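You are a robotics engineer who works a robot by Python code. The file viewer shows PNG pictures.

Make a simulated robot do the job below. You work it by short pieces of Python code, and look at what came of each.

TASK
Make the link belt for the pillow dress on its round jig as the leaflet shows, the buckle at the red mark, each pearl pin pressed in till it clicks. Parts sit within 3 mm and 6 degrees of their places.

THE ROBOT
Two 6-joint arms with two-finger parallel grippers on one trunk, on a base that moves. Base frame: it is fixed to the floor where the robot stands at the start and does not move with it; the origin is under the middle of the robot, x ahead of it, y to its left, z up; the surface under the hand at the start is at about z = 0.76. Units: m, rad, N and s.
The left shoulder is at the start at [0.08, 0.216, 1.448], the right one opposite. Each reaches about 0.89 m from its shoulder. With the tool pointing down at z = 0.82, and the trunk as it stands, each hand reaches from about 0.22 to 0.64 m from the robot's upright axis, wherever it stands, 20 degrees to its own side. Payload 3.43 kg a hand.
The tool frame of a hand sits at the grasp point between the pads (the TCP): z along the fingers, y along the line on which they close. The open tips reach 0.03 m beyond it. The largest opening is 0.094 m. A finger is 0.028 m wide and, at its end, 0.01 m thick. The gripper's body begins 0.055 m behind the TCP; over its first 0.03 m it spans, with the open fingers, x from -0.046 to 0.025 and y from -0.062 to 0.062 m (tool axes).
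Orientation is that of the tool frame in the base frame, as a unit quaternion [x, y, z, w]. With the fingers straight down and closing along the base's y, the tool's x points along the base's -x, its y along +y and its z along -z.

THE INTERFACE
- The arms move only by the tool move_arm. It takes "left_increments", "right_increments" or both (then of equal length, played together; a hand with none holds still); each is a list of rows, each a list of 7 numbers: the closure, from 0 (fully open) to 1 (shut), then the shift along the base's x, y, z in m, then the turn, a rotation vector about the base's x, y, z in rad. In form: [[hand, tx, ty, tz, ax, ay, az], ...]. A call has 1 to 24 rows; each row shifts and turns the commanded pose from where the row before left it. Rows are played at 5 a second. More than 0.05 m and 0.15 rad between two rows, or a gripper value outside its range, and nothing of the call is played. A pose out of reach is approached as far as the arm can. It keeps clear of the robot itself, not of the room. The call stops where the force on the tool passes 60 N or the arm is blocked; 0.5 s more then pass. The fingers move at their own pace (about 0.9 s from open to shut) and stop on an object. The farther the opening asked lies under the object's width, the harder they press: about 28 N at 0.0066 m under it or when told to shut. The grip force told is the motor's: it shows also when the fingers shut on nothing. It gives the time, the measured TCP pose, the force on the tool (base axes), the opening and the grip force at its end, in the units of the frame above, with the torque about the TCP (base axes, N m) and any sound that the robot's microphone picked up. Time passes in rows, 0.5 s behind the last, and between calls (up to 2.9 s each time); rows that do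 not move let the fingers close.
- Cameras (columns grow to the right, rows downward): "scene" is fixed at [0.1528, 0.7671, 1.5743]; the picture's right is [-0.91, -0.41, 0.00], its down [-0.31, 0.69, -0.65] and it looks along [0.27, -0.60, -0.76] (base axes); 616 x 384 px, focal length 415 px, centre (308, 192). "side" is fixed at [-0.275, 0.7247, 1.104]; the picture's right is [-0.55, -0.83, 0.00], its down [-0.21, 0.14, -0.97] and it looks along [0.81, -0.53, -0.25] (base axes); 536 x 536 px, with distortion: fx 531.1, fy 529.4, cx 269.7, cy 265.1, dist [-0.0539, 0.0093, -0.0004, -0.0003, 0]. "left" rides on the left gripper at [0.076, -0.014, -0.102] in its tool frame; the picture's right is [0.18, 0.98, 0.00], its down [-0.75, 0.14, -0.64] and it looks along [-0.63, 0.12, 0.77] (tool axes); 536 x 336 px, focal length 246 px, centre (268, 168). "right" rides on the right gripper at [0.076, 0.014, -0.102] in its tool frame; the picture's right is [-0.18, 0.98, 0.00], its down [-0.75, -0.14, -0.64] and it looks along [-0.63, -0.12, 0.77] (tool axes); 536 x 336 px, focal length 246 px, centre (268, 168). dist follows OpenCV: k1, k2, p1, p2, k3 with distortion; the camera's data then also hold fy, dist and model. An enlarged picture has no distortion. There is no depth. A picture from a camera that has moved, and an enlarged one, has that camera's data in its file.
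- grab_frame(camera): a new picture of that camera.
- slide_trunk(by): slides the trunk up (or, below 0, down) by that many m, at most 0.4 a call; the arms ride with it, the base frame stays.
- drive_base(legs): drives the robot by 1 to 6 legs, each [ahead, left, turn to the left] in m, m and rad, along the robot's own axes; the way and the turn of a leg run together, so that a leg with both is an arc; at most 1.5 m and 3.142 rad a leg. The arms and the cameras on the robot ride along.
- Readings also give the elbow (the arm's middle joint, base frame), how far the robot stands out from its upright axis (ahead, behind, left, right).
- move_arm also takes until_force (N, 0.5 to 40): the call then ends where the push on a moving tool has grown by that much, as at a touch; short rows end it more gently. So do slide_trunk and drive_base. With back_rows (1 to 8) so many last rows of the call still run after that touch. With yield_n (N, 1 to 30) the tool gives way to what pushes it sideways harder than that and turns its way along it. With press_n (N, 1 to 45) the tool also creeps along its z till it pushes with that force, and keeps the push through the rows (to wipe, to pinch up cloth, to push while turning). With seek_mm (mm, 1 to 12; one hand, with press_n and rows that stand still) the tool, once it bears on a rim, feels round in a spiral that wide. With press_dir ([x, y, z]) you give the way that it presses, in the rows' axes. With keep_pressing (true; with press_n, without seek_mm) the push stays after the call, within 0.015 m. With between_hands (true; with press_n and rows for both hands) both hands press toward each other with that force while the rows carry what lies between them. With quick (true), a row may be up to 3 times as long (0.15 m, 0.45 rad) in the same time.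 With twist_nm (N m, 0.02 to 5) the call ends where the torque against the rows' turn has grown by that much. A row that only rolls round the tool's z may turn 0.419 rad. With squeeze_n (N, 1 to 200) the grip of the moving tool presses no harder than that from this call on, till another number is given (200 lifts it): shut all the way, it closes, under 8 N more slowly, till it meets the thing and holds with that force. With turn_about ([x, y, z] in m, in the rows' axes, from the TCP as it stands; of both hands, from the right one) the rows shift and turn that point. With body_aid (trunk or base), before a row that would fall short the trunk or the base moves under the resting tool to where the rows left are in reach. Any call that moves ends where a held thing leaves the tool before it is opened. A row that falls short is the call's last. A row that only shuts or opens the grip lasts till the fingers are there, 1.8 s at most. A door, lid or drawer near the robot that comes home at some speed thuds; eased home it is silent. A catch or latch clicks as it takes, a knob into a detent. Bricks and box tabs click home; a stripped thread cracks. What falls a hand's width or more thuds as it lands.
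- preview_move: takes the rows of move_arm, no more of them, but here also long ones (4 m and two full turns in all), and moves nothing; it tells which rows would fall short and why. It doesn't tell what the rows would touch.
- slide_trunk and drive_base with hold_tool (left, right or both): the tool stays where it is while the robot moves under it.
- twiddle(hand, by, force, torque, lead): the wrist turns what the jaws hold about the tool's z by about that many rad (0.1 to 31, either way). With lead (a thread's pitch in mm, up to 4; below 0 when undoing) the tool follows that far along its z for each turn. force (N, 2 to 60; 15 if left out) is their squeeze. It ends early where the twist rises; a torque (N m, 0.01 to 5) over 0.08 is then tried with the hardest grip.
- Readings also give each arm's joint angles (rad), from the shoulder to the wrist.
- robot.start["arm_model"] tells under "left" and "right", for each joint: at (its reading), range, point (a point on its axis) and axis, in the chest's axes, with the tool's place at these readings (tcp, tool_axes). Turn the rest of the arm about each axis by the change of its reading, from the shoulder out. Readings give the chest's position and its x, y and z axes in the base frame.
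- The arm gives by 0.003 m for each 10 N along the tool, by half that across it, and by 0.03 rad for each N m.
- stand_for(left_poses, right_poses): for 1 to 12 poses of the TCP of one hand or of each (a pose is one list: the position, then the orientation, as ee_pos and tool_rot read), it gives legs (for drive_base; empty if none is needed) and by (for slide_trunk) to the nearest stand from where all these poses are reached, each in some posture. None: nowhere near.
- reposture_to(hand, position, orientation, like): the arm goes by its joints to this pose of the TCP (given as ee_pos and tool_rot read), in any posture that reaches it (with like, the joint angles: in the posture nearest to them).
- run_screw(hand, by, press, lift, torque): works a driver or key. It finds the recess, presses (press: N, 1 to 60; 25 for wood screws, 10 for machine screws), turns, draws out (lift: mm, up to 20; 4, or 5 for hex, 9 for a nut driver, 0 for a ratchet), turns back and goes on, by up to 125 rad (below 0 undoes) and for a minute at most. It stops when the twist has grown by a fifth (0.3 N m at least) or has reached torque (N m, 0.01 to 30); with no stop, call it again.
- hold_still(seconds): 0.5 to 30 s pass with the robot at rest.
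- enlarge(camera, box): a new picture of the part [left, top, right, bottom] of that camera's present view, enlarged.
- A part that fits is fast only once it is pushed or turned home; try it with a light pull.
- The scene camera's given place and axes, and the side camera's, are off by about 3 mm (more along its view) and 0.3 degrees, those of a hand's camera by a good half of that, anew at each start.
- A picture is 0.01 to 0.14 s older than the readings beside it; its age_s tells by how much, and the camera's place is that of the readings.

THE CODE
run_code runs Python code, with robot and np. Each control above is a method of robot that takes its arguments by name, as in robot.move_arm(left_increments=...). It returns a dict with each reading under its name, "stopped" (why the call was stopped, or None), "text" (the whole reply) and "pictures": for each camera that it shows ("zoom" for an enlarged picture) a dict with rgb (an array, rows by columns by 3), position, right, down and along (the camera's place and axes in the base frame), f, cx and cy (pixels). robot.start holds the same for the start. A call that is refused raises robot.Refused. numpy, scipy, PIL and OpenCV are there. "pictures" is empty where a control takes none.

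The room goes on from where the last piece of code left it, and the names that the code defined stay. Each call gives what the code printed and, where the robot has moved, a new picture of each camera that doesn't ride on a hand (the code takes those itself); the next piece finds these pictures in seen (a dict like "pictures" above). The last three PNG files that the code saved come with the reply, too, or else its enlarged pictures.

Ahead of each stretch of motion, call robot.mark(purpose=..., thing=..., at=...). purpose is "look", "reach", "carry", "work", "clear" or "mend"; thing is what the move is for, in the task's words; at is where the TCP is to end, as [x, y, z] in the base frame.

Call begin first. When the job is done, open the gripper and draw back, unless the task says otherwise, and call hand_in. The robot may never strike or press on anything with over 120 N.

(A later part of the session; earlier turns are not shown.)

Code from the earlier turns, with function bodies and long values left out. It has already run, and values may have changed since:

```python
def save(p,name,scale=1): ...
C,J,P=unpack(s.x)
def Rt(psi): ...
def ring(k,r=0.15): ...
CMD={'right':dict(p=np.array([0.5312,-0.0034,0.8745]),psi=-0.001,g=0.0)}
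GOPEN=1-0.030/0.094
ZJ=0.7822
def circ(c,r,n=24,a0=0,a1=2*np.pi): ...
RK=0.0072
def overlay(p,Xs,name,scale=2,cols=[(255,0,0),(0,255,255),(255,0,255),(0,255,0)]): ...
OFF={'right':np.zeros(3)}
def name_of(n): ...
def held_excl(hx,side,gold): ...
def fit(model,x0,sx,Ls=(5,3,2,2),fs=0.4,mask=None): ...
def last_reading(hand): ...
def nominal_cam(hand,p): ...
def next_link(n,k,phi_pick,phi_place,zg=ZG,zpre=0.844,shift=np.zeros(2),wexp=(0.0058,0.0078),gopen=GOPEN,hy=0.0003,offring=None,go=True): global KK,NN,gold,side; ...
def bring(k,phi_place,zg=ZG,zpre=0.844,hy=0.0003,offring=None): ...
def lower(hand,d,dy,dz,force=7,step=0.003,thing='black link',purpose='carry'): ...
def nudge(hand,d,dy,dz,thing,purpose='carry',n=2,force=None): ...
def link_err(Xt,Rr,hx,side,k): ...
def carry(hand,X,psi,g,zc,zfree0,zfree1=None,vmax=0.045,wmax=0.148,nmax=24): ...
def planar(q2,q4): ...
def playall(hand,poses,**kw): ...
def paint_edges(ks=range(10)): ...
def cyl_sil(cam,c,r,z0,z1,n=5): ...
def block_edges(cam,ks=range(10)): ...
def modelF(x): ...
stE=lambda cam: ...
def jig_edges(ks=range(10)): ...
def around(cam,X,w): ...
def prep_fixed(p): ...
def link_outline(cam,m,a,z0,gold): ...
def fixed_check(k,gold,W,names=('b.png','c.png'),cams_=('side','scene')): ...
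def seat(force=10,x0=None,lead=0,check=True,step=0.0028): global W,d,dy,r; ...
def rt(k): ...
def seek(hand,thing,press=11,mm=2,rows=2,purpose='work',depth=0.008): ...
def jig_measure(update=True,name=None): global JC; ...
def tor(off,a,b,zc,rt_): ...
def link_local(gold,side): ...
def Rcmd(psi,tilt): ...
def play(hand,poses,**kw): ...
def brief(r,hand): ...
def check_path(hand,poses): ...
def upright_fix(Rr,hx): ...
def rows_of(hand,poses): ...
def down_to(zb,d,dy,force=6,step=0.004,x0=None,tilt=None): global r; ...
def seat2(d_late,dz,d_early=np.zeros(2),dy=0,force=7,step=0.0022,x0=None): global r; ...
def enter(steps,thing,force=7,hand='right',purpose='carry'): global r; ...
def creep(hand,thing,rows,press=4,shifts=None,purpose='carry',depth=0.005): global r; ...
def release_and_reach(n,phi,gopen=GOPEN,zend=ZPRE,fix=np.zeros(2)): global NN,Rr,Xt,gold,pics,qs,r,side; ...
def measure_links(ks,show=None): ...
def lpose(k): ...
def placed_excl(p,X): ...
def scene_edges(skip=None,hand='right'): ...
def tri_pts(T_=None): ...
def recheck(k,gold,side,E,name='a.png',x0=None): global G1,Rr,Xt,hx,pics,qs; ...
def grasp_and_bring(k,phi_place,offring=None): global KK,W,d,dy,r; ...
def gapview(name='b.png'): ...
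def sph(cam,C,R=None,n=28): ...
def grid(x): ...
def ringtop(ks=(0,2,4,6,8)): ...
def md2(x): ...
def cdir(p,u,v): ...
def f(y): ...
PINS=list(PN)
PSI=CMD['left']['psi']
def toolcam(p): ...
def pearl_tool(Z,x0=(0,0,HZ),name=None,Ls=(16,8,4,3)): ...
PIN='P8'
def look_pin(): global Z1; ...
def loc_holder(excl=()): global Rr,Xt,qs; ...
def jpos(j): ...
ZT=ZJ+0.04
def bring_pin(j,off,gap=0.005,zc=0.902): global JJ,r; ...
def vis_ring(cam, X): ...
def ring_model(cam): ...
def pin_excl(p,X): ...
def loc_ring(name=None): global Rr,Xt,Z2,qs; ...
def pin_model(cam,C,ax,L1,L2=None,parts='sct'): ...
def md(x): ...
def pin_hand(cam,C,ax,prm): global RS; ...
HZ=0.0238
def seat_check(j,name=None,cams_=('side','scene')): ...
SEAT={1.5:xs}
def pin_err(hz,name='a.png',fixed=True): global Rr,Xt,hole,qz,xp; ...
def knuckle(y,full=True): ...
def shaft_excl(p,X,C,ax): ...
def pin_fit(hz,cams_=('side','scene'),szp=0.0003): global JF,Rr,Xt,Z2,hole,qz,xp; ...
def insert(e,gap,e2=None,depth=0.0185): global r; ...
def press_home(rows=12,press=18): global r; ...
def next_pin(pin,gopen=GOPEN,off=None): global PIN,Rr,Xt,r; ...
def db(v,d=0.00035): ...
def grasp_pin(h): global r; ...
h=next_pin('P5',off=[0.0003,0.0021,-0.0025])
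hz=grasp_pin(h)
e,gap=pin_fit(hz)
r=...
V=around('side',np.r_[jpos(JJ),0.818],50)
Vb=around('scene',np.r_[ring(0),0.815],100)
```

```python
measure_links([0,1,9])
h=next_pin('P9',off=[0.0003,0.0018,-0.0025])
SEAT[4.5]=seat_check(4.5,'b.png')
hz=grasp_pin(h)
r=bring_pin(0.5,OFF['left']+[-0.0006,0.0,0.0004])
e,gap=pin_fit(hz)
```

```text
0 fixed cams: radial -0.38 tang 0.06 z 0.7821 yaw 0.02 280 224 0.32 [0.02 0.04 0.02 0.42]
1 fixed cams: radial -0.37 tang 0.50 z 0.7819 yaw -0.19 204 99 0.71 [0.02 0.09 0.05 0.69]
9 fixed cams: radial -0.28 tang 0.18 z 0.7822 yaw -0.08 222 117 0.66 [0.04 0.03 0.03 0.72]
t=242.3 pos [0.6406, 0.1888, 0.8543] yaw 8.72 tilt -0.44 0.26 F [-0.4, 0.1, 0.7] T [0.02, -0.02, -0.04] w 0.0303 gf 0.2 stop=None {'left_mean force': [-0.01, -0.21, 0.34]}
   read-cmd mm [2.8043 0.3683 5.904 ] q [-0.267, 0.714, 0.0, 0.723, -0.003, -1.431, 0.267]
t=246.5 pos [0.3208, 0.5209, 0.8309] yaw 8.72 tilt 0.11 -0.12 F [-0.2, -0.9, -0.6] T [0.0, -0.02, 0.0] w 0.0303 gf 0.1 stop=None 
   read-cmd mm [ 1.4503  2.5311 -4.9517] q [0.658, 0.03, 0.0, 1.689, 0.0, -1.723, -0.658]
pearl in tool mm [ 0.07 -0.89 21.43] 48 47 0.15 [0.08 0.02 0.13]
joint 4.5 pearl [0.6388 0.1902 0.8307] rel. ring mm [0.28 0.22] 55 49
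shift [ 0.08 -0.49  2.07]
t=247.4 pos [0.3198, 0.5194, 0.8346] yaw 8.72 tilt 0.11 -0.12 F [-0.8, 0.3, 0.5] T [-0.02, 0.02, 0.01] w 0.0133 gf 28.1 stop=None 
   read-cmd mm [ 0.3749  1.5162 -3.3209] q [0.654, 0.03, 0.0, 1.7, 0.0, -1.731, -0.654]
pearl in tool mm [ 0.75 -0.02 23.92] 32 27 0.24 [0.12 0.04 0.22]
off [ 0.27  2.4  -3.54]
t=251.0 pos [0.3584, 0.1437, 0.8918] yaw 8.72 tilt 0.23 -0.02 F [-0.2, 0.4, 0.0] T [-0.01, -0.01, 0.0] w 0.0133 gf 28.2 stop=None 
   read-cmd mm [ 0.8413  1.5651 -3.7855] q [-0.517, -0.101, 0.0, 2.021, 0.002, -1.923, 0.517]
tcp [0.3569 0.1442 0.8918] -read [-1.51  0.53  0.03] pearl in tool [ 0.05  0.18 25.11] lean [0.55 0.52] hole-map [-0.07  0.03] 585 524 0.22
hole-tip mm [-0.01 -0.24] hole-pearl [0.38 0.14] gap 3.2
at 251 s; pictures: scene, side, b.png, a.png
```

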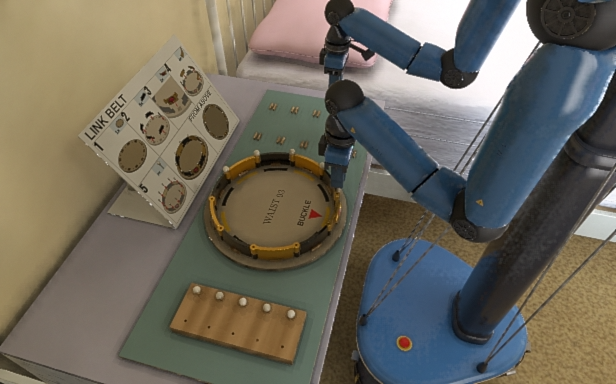

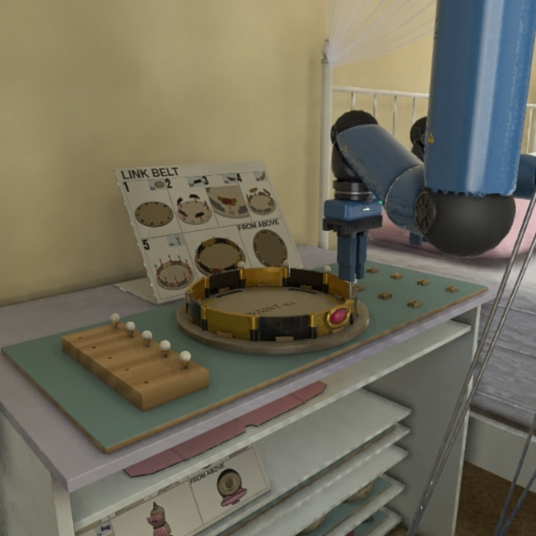

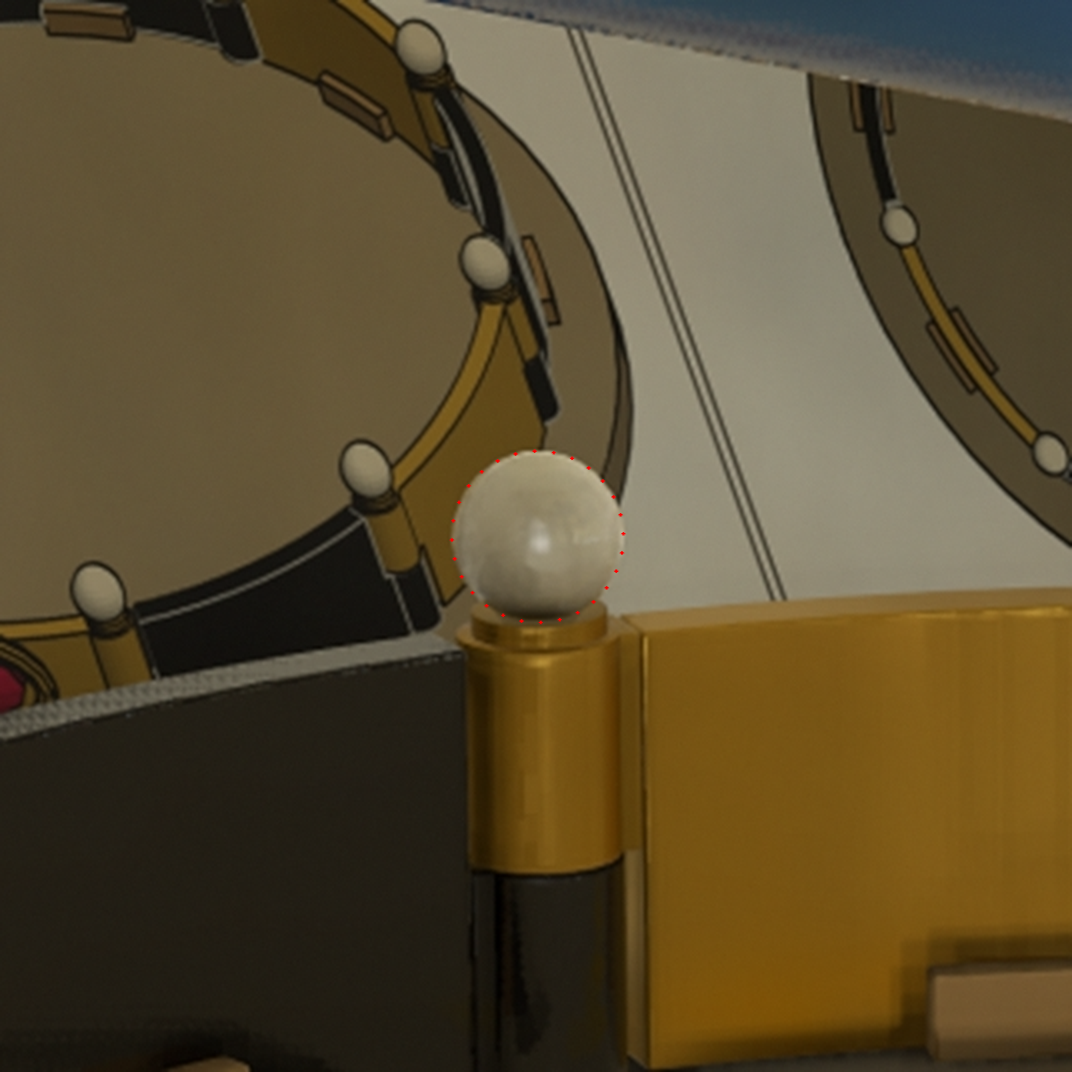

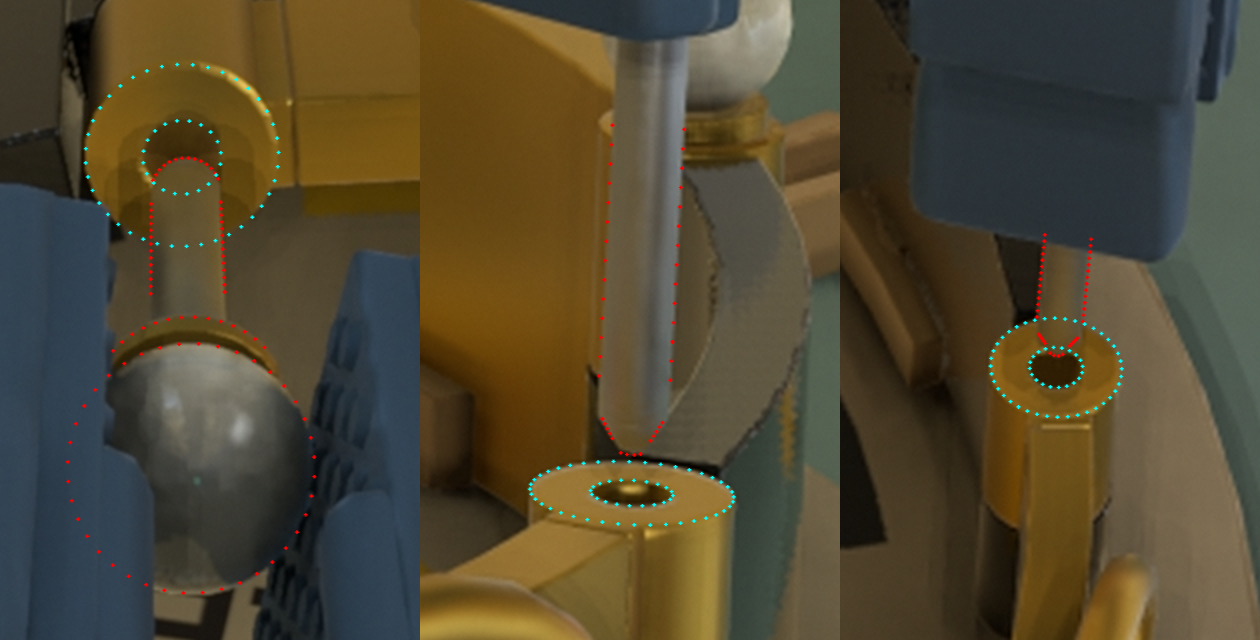

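```python
r=insert([-0.0001,0.0],gap+0.0003,[-0.0002,-0.0001])
if not r['stopped']: r=press_home()
V=around('side',np.r_[jpos(JJ),0.818],50); overlay(V,[circ([*hole,ZT],RK,14)[0]],'a.png')
```

```text
t=253.1 pos [0.3582, 0.1435, 0.8709] yaw 8.72 tilt 0.11 -0.01 F [-0.5, 0.9, 2.6] T [0.0, 0.06, 0.01] w 0.0133 gf 27.8 stop=None 
   read-cmd mm [ 0.8413  1.4651 -2.7119] q [-0.515, -0.112, 0.0, 1.965, 0.002, -1.854, 0.515]
t=255.7 pos [0.3595, 0.1442, 0.8549] yaw 8.72 tilt -0.24 -0.10 F [-0.3, 0.4, 17.7] T [0.01, -0.01, 0.02] w 0.0133 gf 28.3 stop=None {'left_mean force': [-0.2, 0.89, 10.1], 'heard': 'snap'}
   read-cmd mm [  2.1413   2.1651 -18.7119] q [-0.515, -0.119, 0.0, 1.922, 0.0, -1.798, 0.515]
heard snap z 0.8549
at 256 s; pictures: scene, side, a.png
```

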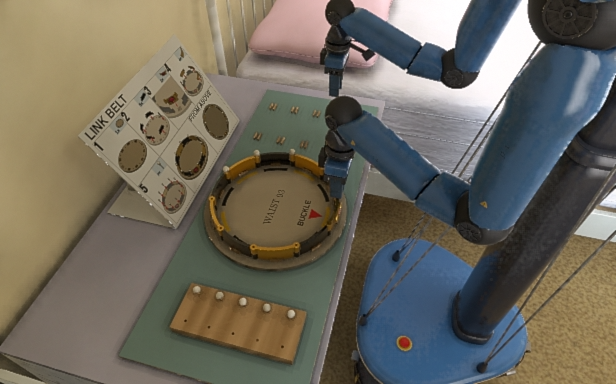

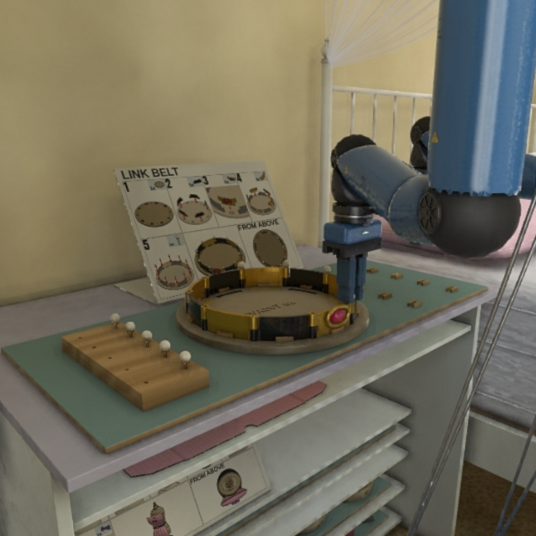

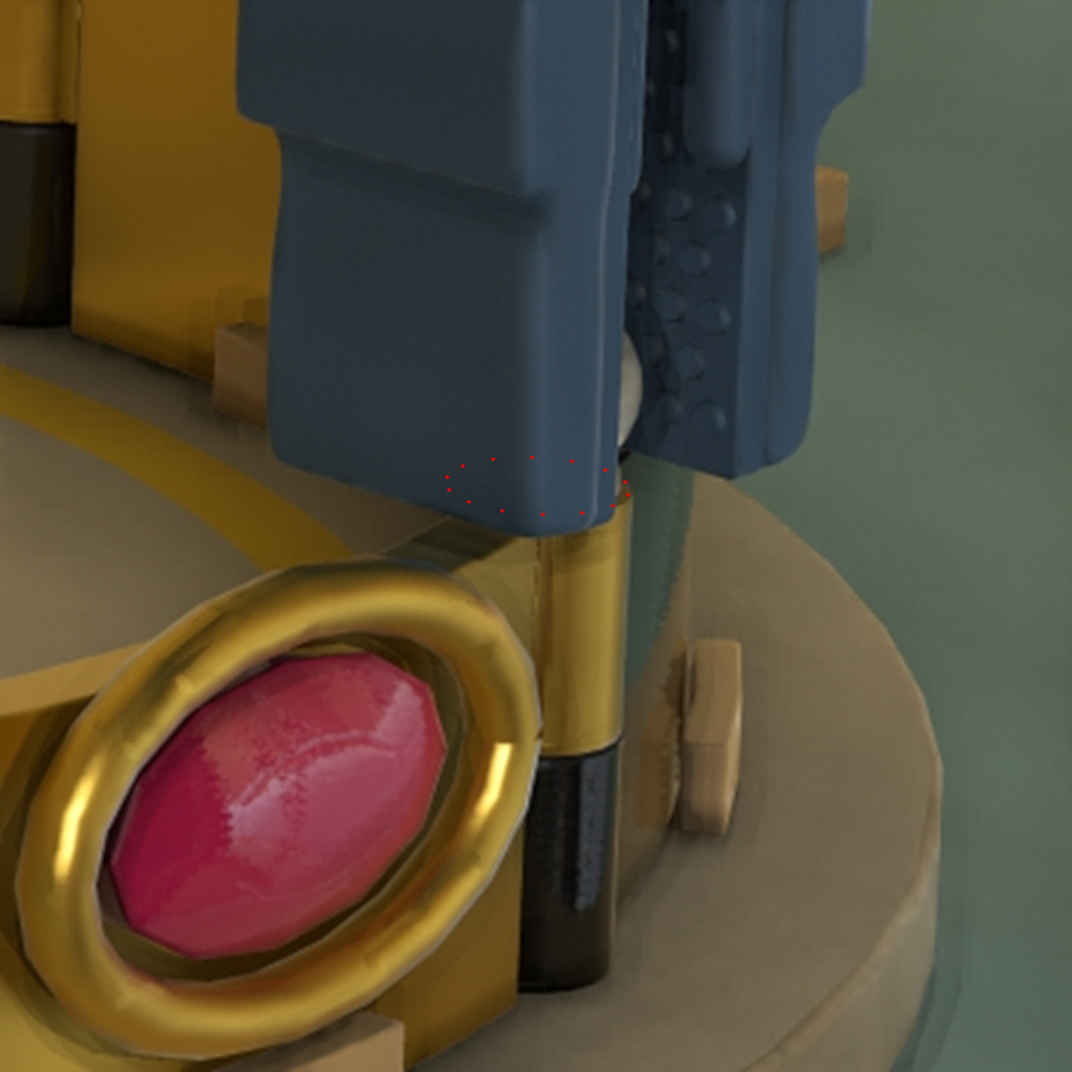

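```python
measure_links([5,6,7,8,9])
h=next_pin('P4',gopen=0.75,off=[0.0004,0.0024,-0.003])
SEAT[0.5]=seat_check(0.5,'b.png',cams_=('side','side'))
hz=grasp_pin(h)
r=bring_pin(9.5,OFF['left']+[-0.0006,0.0,0.0002])
e,gap=pin_fit(hz)
```

```text
5 fixed cams: radial -0.14 tang 0.04 z 0.7822 yaw 0.65 207 129 0.5 [0.06 0.06 0.03 0.82]
6 fixed cams: radial -0.11 tang -0.29 z 0.7820 yaw -0.24 295 252 0.29 [0.02 0.05 0.03 0.38]
7 fixed cams: radial -0.39 tang -0.40 z 0.7821 yaw -0.22 208 124 0.48 [0.03 0.06 0.04 0.63]
8 fixed cams: radial -0.11 tang -0.20 z 0.7821 yaw -0.06 307 271 0.25 [0.03 0.02 0.02 0.42]
9 fixed cams: radial -0.42 tang 0.33 z 0.7821 yaw -0.07 226 133 0.57 [0.04 0.04 0.03 0.76]
t=257.4 pos [0.3594, 0.1432, 0.8547] yaw 8.72 tilt -0.25 -0.21 F [-0.6, 0.2, 0.1] T [-0.03, 0.04, -0.01] w 0.0230 gf 0.0 stop=None {'left_mean force': [-0.54, -0.14, 0.22]}
   read-cmd mm [2.0413 1.1651 5.464 ] q [-0.515, -0.12, 0.0, 1.923, 0.002, -1.799, 0.515]
t=260.7 pos [0.3288, 0.4616, 0.8339] yaw 8.72 tilt 0.01 0.11 F [-0.4, -0.3, 0.3] T [-0.01, 0.01, -0.01] w 0.0302 gf 0.0 stop=None 
   read-cmd mm [ 0.0826  3.0794 -2.4517] q [0.513, -0.061, 0.0, 1.801, -0.002, -1.738, -0.515]
pearl in tool mm [ 0.36 -0.91 24.88] 48 47 0.13 [0.08 0.02 0.13]
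joint 0.5 pearl [0.3574 0.1444 0.8308] rel. ring mm [ 0.6  -0.11] 56 52
shift [ 0.08 -0.5  -1.38]
t=261.4 pos [0.33, 0.4596, 0.835] yaw 8.72 tilt 0.01 0.11 F [0.1, 0.3, -0.1] T [-0.01, 0.01, 0.04] w 0.0130 gf 27.9 stop=None 
   read-cmd mm [1.2048 1.5799 0.0283] q [0.51, -0.065, 0.0, 1.801, -0.002, -1.735, -0.511]
pearl in tool mm [-0.22 -0.   23.51] 31 25 0.15 [0.12 0.04 0.21]
off [ 0.25  2.66 -0.59]
t=264.2 pos [0.3433, 0.2349, 0.8924] yaw 8.72 tilt 0.01 0.11 F [0.3, 0.0, -0.1] T [-0.03, 0.0, 0.02] w 0.0130 gf 27.8 stop=None 
   read-cmd mm [ 0.5115  1.5018 -0.441 ] q [-0.223, -0.195, 0.0, 2.11, -0.002, -1.916, 0.222]
tcp [0.3424 0.2356 0.8919] -read [-0.87  0.74 -0.52] pearl in tool [-0.83  0.07 24.57] lean [-0.32  0.88] hole-map [-0.28  0.02] 527 458 0.25
hole-tip mm [-0.88 -0.55] hole-pearl [-1.11  0.08] gap 3.8
at 264 s; pictures: scene, side, b.png, a.png
```

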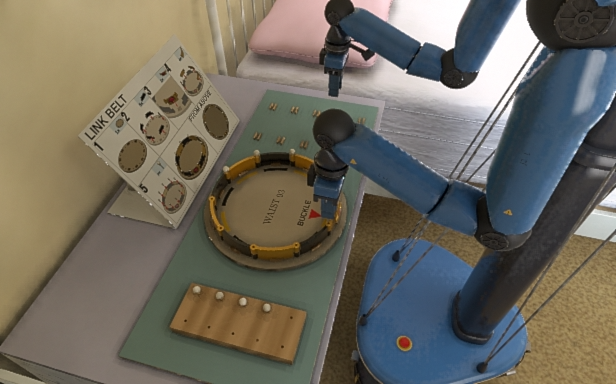

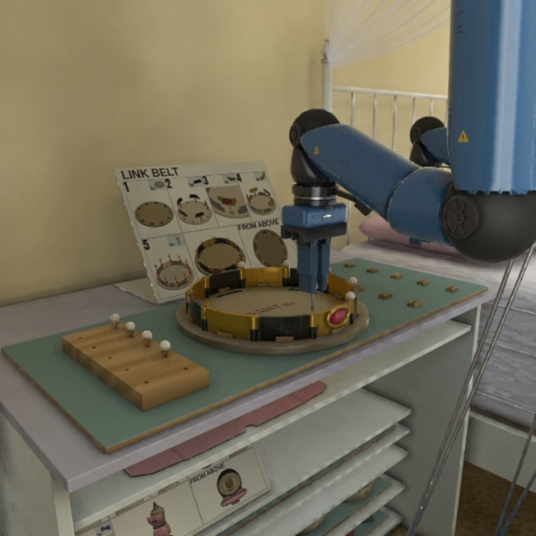

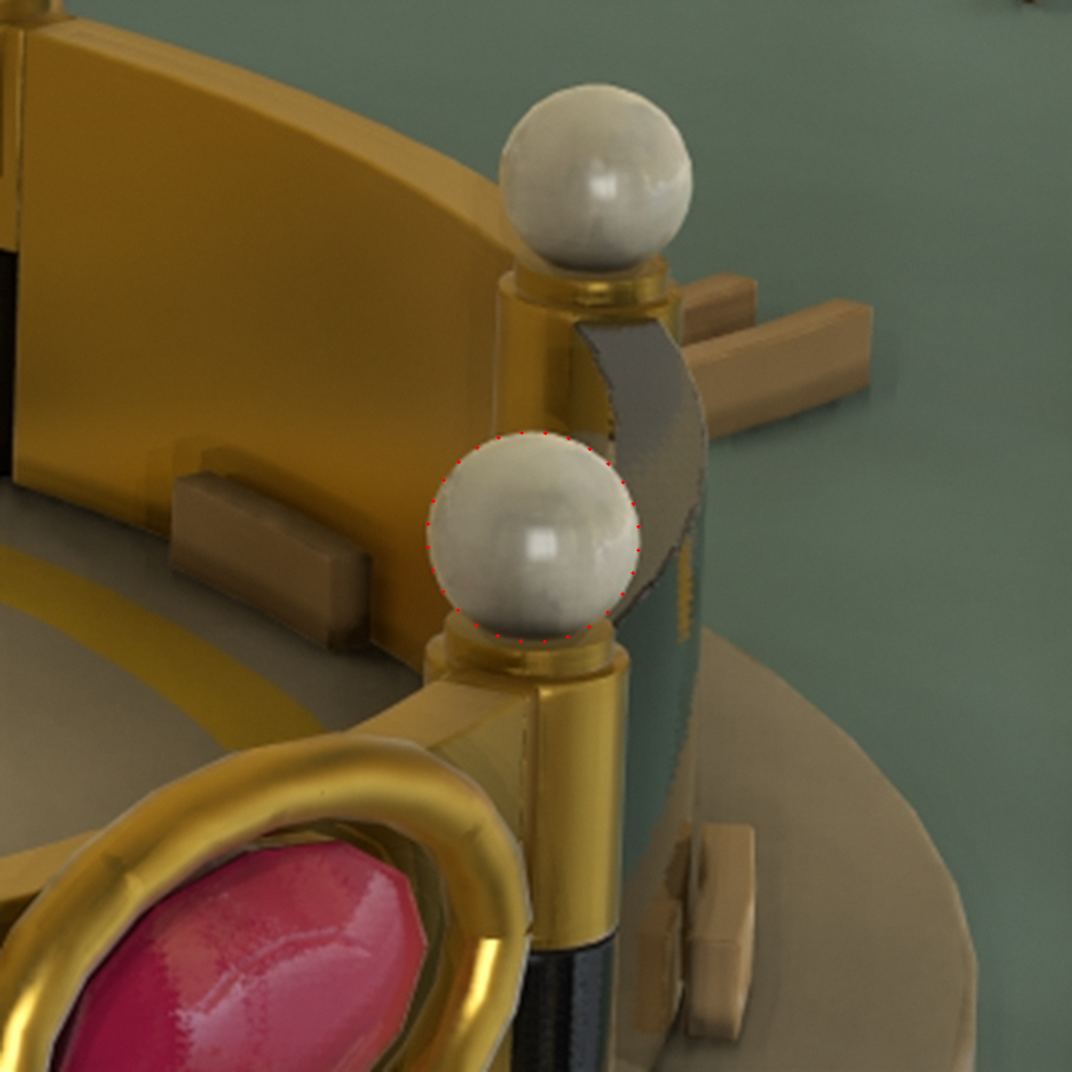

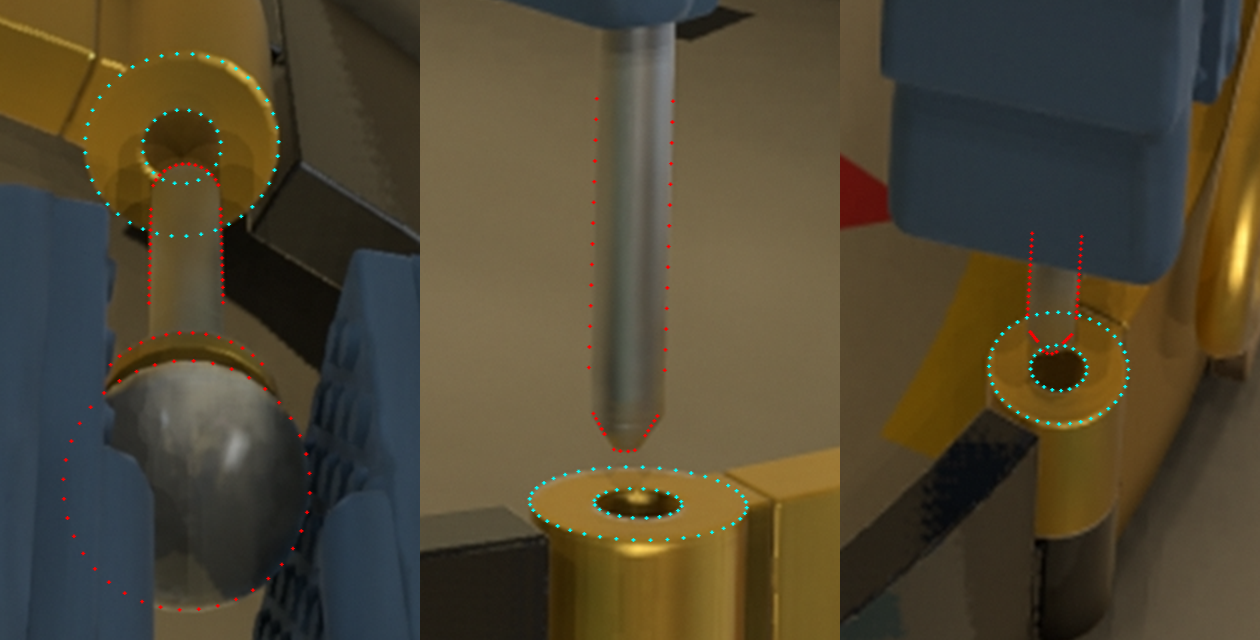

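```python
r=insert([-0.0007,-0.0002],gap,[-0.0009,-0.0001])
if not r['stopped']: r=press_home()
V=around('side',np.r_[jpos(JJ),0.818],50); overlay(V,[circ([*hole,ZT],RK,14)[0]],'a.png')
```

```text
t=266.3 pos [0.3436, 0.2347, 0.8697] yaw 8.72 tilt 0.02 0.23 F [0.3, 0.6, 1.5] T [0.03, 0.02, 0.0] w 0.0130 gf 27.5 stop=None 
   read-cmd mm [ 1.7115  1.4018 -0.8677] q [-0.227, -0.211, 0.0, 2.054, -0.003, -1.845, 0.225]
t=268.9 pos [0.3426, 0.2342, 0.8536] yaw 8.83 tilt -0.44 0.26 F [-0.7, 2.4, 18.4] T [0.1, 0.05, -0.01] w 0.0130 gf 28.0 stop=None {'left_mean force': [-0.9, 1.44, 9.84], 'heard': 'snap'}
   read-cmd mm [  0.7115   0.9018 -16.9677] q [-0.227, -0.216, 0.0, 2.009, -0.005, -1.789, 0.227]
heard snap z 0.8536
at 269 s; pictures: scene, side, a.png
```

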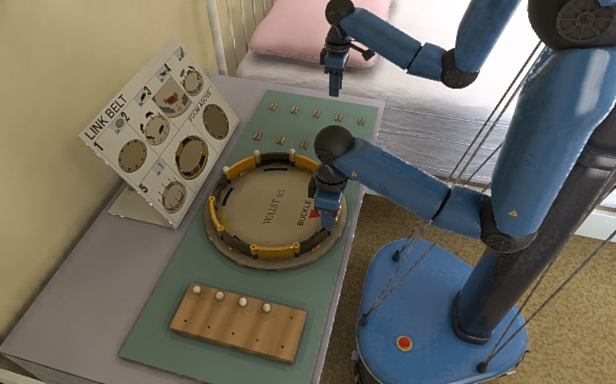

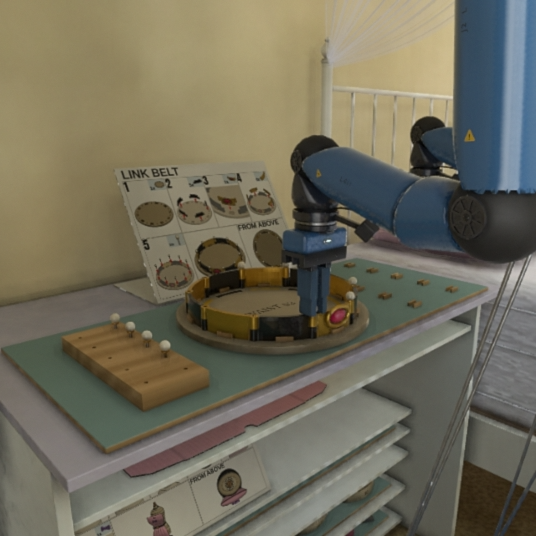

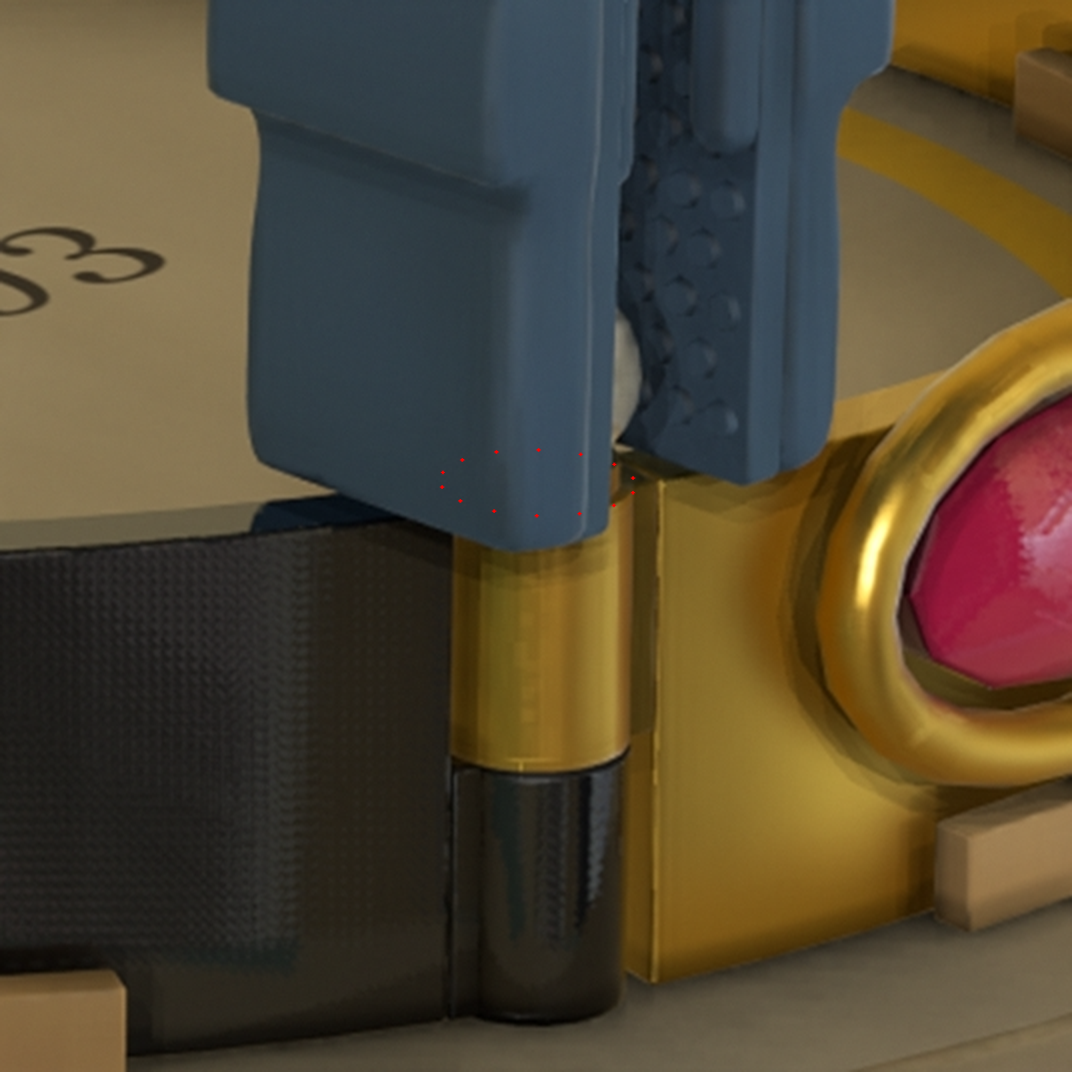

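```python
measure_links([8,9])
h=next_pin('P3',gopen=0.75,off=[0.0004,0.0026,-0.0028])
SEAT[9.5]=seat_check(9.5,'b.png',cams_=('side','side'))
hz=grasp_pin(h)
r=bring_pin(8.5,OFF['left']+[-0.0004,0.0,0.0002])
e,gap=pin_fit(hz)
```

```text
8 fixed cams: radial -0.11 tang -0.19 z 0.7821 yaw -0.08 305 273 0.24 [0.03 0.02 0.02 0.41]
9 fixed cams: radial -0.46 tang 0.10 z 0.7822 yaw 0.10 198 130 0.46 [0.04 0.03 0.03 0.72]
t=270.6 pos [0.345, 0.2342, 0.8537] yaw 8.72 tilt -0.32 0.37 F [0.5, 0.3, 0.5] T [-0.01, -0.01, 0.04] w 0.0233 gf 0.0 stop=None {'left_mean force': [-0.23, -0.01, 0.25]}
   read-cmd mm [3.1115 0.9018 5.988 ] q [-0.227, -0.216, 0.0, 2.011, -0.005, -1.791, 0.227]
t=273.5 pos [0.3792, 0.4671, 0.8375] yaw 8.83 tilt 0.24 0.10 F [0.6, -0.5, 0.4] T [0.01, 0.0, 0.02] w 0.0303 gf 0.1 stop=None 
   read-cmd mm [1.109  0.8897 1.3483] q [0.445, 0.061, 0.0, 1.672, -0.003, -1.735, -0.445]
pearl in tool mm [ 0.12  0.56 27.26] 48 46 0.14 [0.08 0.02 0.14]
joint 9.5 pearl [0.3423 0.2363 0.8309] rel. ring mm [0.22 0.23] 53 49
shift [-0.03  0.16 -3.76]
t=274.6 pos [0.3799, 0.4678, 0.8335] yaw 8.83 tilt 0.24 0.10 F [0.2, -0.3, 1.2] T [-0.01, 0.03, 0.04] w 0.0134 gf 28.4 stop=None 
   read-cmd mm [1.8342 1.4272 1.1077] q [0.447, 0.063, 0.0, 1.656, -0.003, -1.721, -0.447]
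pearl in tool mm [ 0.5   0.01 22.69] 32 26 0.22 [0.12 0.04 0.22]
off [0.98 2.4  0.83]
t=277.0 pos [0.3855, 0.3193, 0.8914] yaw 8.83 tilt -0.11 0.01 F [-0.6, -0.6, -0.1] T [0.02, 0.0, 0.0] w 0.0134 gf 28.2 stop=None 
   read-cmd mm [ 1.9646  2.8866 -0.0202] q [0.045, -0.068, 0.0, 1.988, 0.0, -1.92, -0.045]
tcp [0.3837 0.319  0.8908] -read [-1.75 -0.33 -0.57] pearl in tool [ 0.37  0.02 22.95] lean [ 0.73 -0.34] hole-map [ 0.03 -0.08] 489 436 0.25
hole-tip mm [0.26 0.1 ] hole-pearl [ 0.79 -0.15] gap 4.3
at 277 s; pictures: scene, side, b.png, a.png
```

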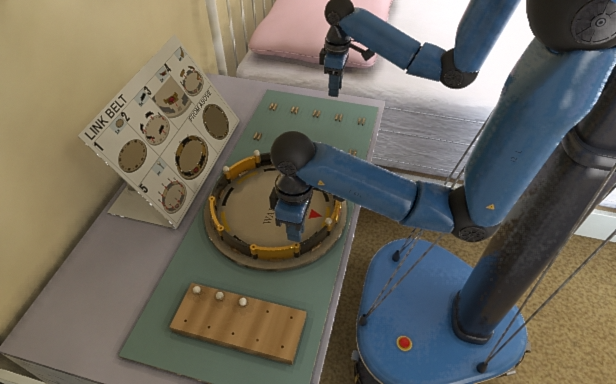

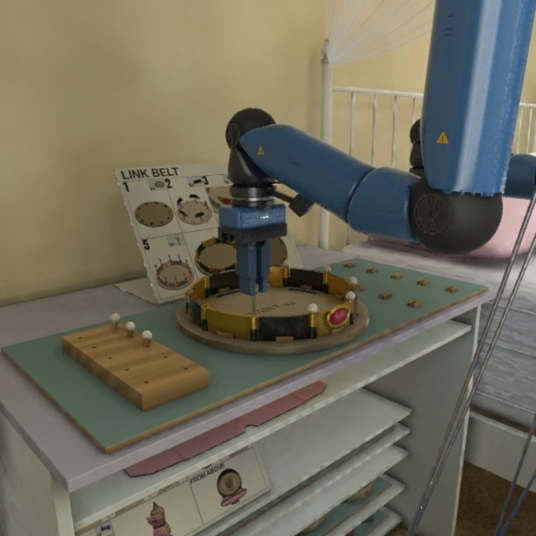

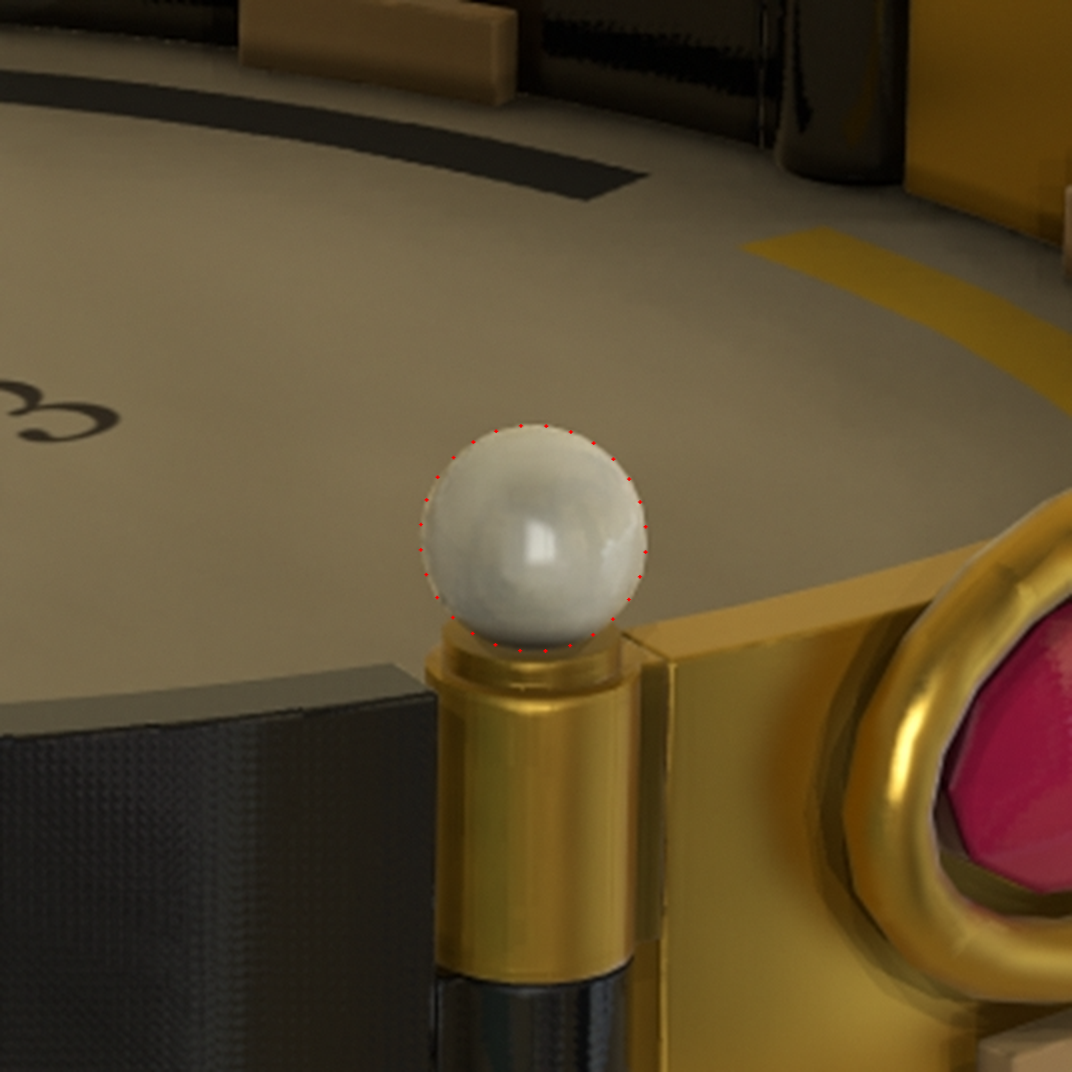

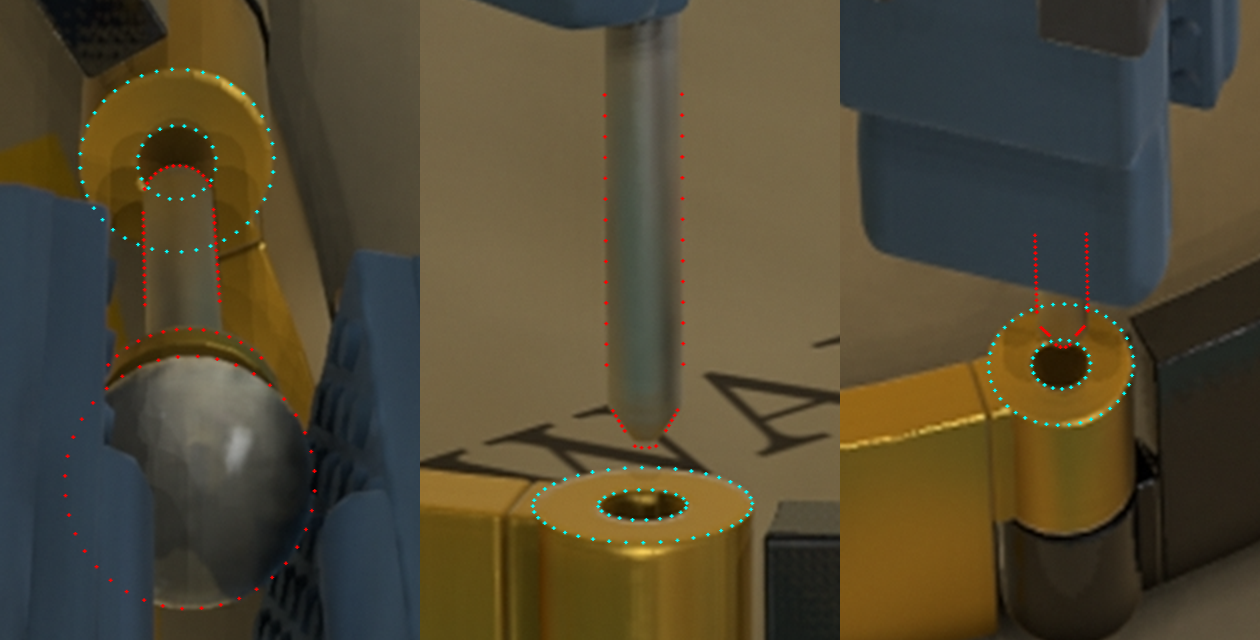

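```python
r=insert([0.0,0.0],gap,[0.0001,-0.0001])
if not r['stopped']: r=press_home()
V=around('side',np.r_[jpos(JJ),0.818],50); overlay(V,[circ([*hole,ZT],RK,14)[0]],'a.png')
```

```text
t=279.2 pos [0.385, 0.3168, 0.8683] yaw 8.83 tilt -0.11 0.01 F [0.0, 0.4, 1.6] T [0.03, 0.03, 0.0] w 0.0134 gf 27.4 stop=None 
   read-cmd mm [ 1.3646  0.4866 -0.2925] q [0.044, -0.08, 0.0, 1.927, 0.0, -1.847, -0.044]
t=281.9 pos [0.3859, 0.3179, 0.8529] yaw 8.72 tilt -0.45 0.15 F [-0.8, 1.3, 16.0] T [0.01, 0.04, 0.0] w 0.0134 gf 28.5 stop=None {'left_mean force': [-0.41, 0.89, 10.35], 'heard': 'snap'}
   read-cmd mm [  2.2646   1.5866 -15.6925] q [0.044, -0.086, 0.0, 1.881, -0.002, -1.791, -0.044]
heard snap z 0.8529
at 282 s; pictures: scene, side, a.png
```

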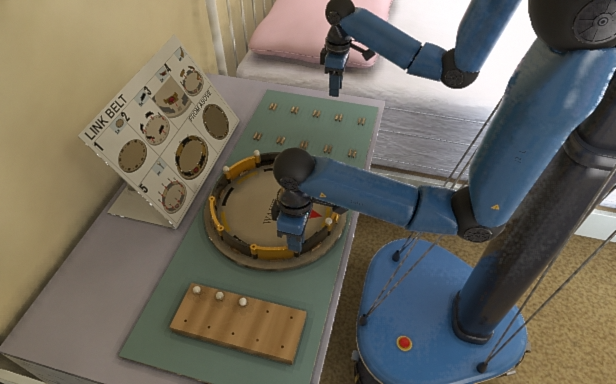

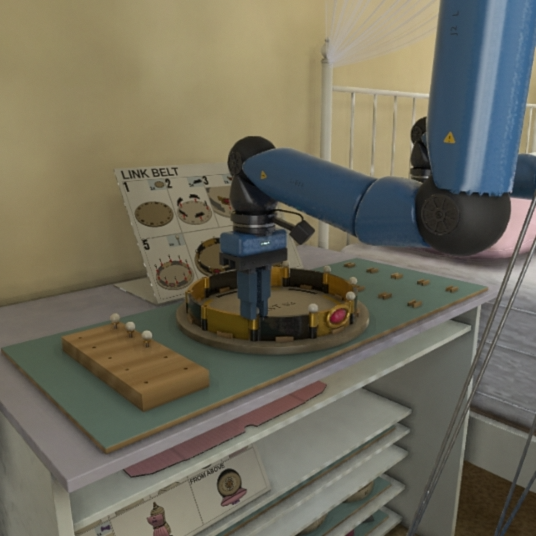

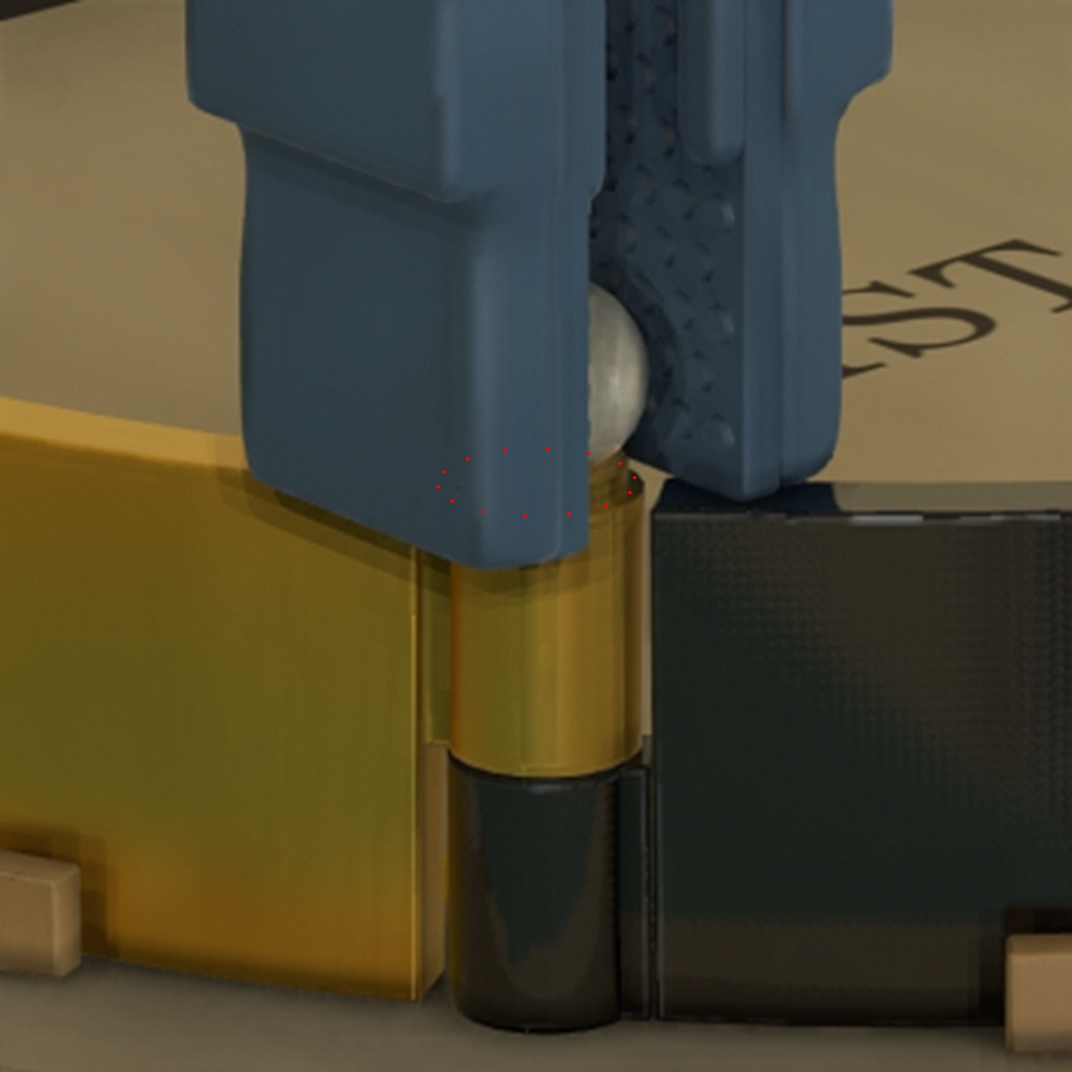

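```python
h=next_pin('P2',off=[0.0008,0.0022,-0.0003])
SEAT[8.5]=seat_check(8.5,'b.png',cams_=('side','side'))
W0=np.array([[*ring(8.5),ZJ],[*ring(7.5),ZJ],[*ring(8),ZJ]]); x8,_=fixed_check(8,True,W0,names=(None,None),cams_=('side','side'))
hz=grasp_pin(h)
r=bring_pin(7.5,OFF['left']+[-0.0004,0.0,0.0002])
e,gap=pin_fit(hz)
```

```text
t=283.6 pos [0.3861, 0.3163, 0.8543] yaw 8.83 tilt -0.22 0.13 F [-0.6, 1.2, 0.1] T [-0.01, 0.01, 0.02] w 0.0302 gf 0.1 stop=None {'left_mean force': [0.0, -0.01, 0.25]}
   read-cmd mm [ 2.4646 -0.0134  6.52  ] q [0.042, -0.086, 0.0, 1.885, -0.002, -1.794, -0.044]
t=286.1 pos [0.4275, 0.4756, 0.8314] yaw 8.83 tilt 0.22 -0.13 F [-0.7, 0.5, 0.0] T [-0.02, 0.01, -0.01] w 0.0302 gf 0.2 stop=None 
   read-cmd mm [ 0.4354  1.0999 -2.2517] q [0.398, 0.187, 0.0, 1.496, 0.0, -1.686, -0.398]
pearl in tool mm [-0.37  0.21 21.4 ] 48 47 0.14 [0.08 0.02 0.13]
joint 8.5 pearl [0.3838 0.3183 0.8308] rel. ring mm [-0.13 -0.5 ] 54 46
fixed cams: radial 0.32 tang -0.01 z 0.7822 yaw 0.60 265 244 0.19 [0.25 0.16 0.11 0.62]
shift [0.17 0.03 2.1 ]
t=286.7 pos [0.4273, 0.4746, 0.8352] yaw 8.83 tilt 0.34 -0.03 F [0.2, -0.2, 0.8] T [0.04, 0.03, 0.0] w 0.0129 gf 28.4 stop=None 
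   read-cmd mm [ 0.0691  0.074  -0.5561] q [0.398, 0.188, 0.0, 1.503, 0.0, -1.693, -0.398]
pearl in tool mm [-0.29  0.01 23.26] 32 29 0.28 [0.13 0.04 0.23]
off [-0.19  1.53 -1.4 ]
t=289.0 pos [0.469, 0.3598, 0.8921] yaw 8.83 tilt 0.22 -0.13 F [-1.1, 0.0, 0.2] T [0.0, 0.0, -0.03] w 0.0129 gf 27.5 stop=None 
   read-cmd mm [ 1.7504  0.3201 -1.549 ] q [0.106, 0.18, 0.0, 1.696, 0.0, -1.88, -0.105]
tcp [0.4676 0.361  0.8923] -read [-1.41  1.25  0.2 ] pearl in tool [-0.58  0.03 23.82] lean [-0.16  0.26] hole-map [-0.35  0.68] 740 672 0.25
hole-tip mm [-1.69  0.33] hole-pearl [-1.81  0.52] gap 4.9
at 289 s; pictures: scene, side, b.png, a.png
```

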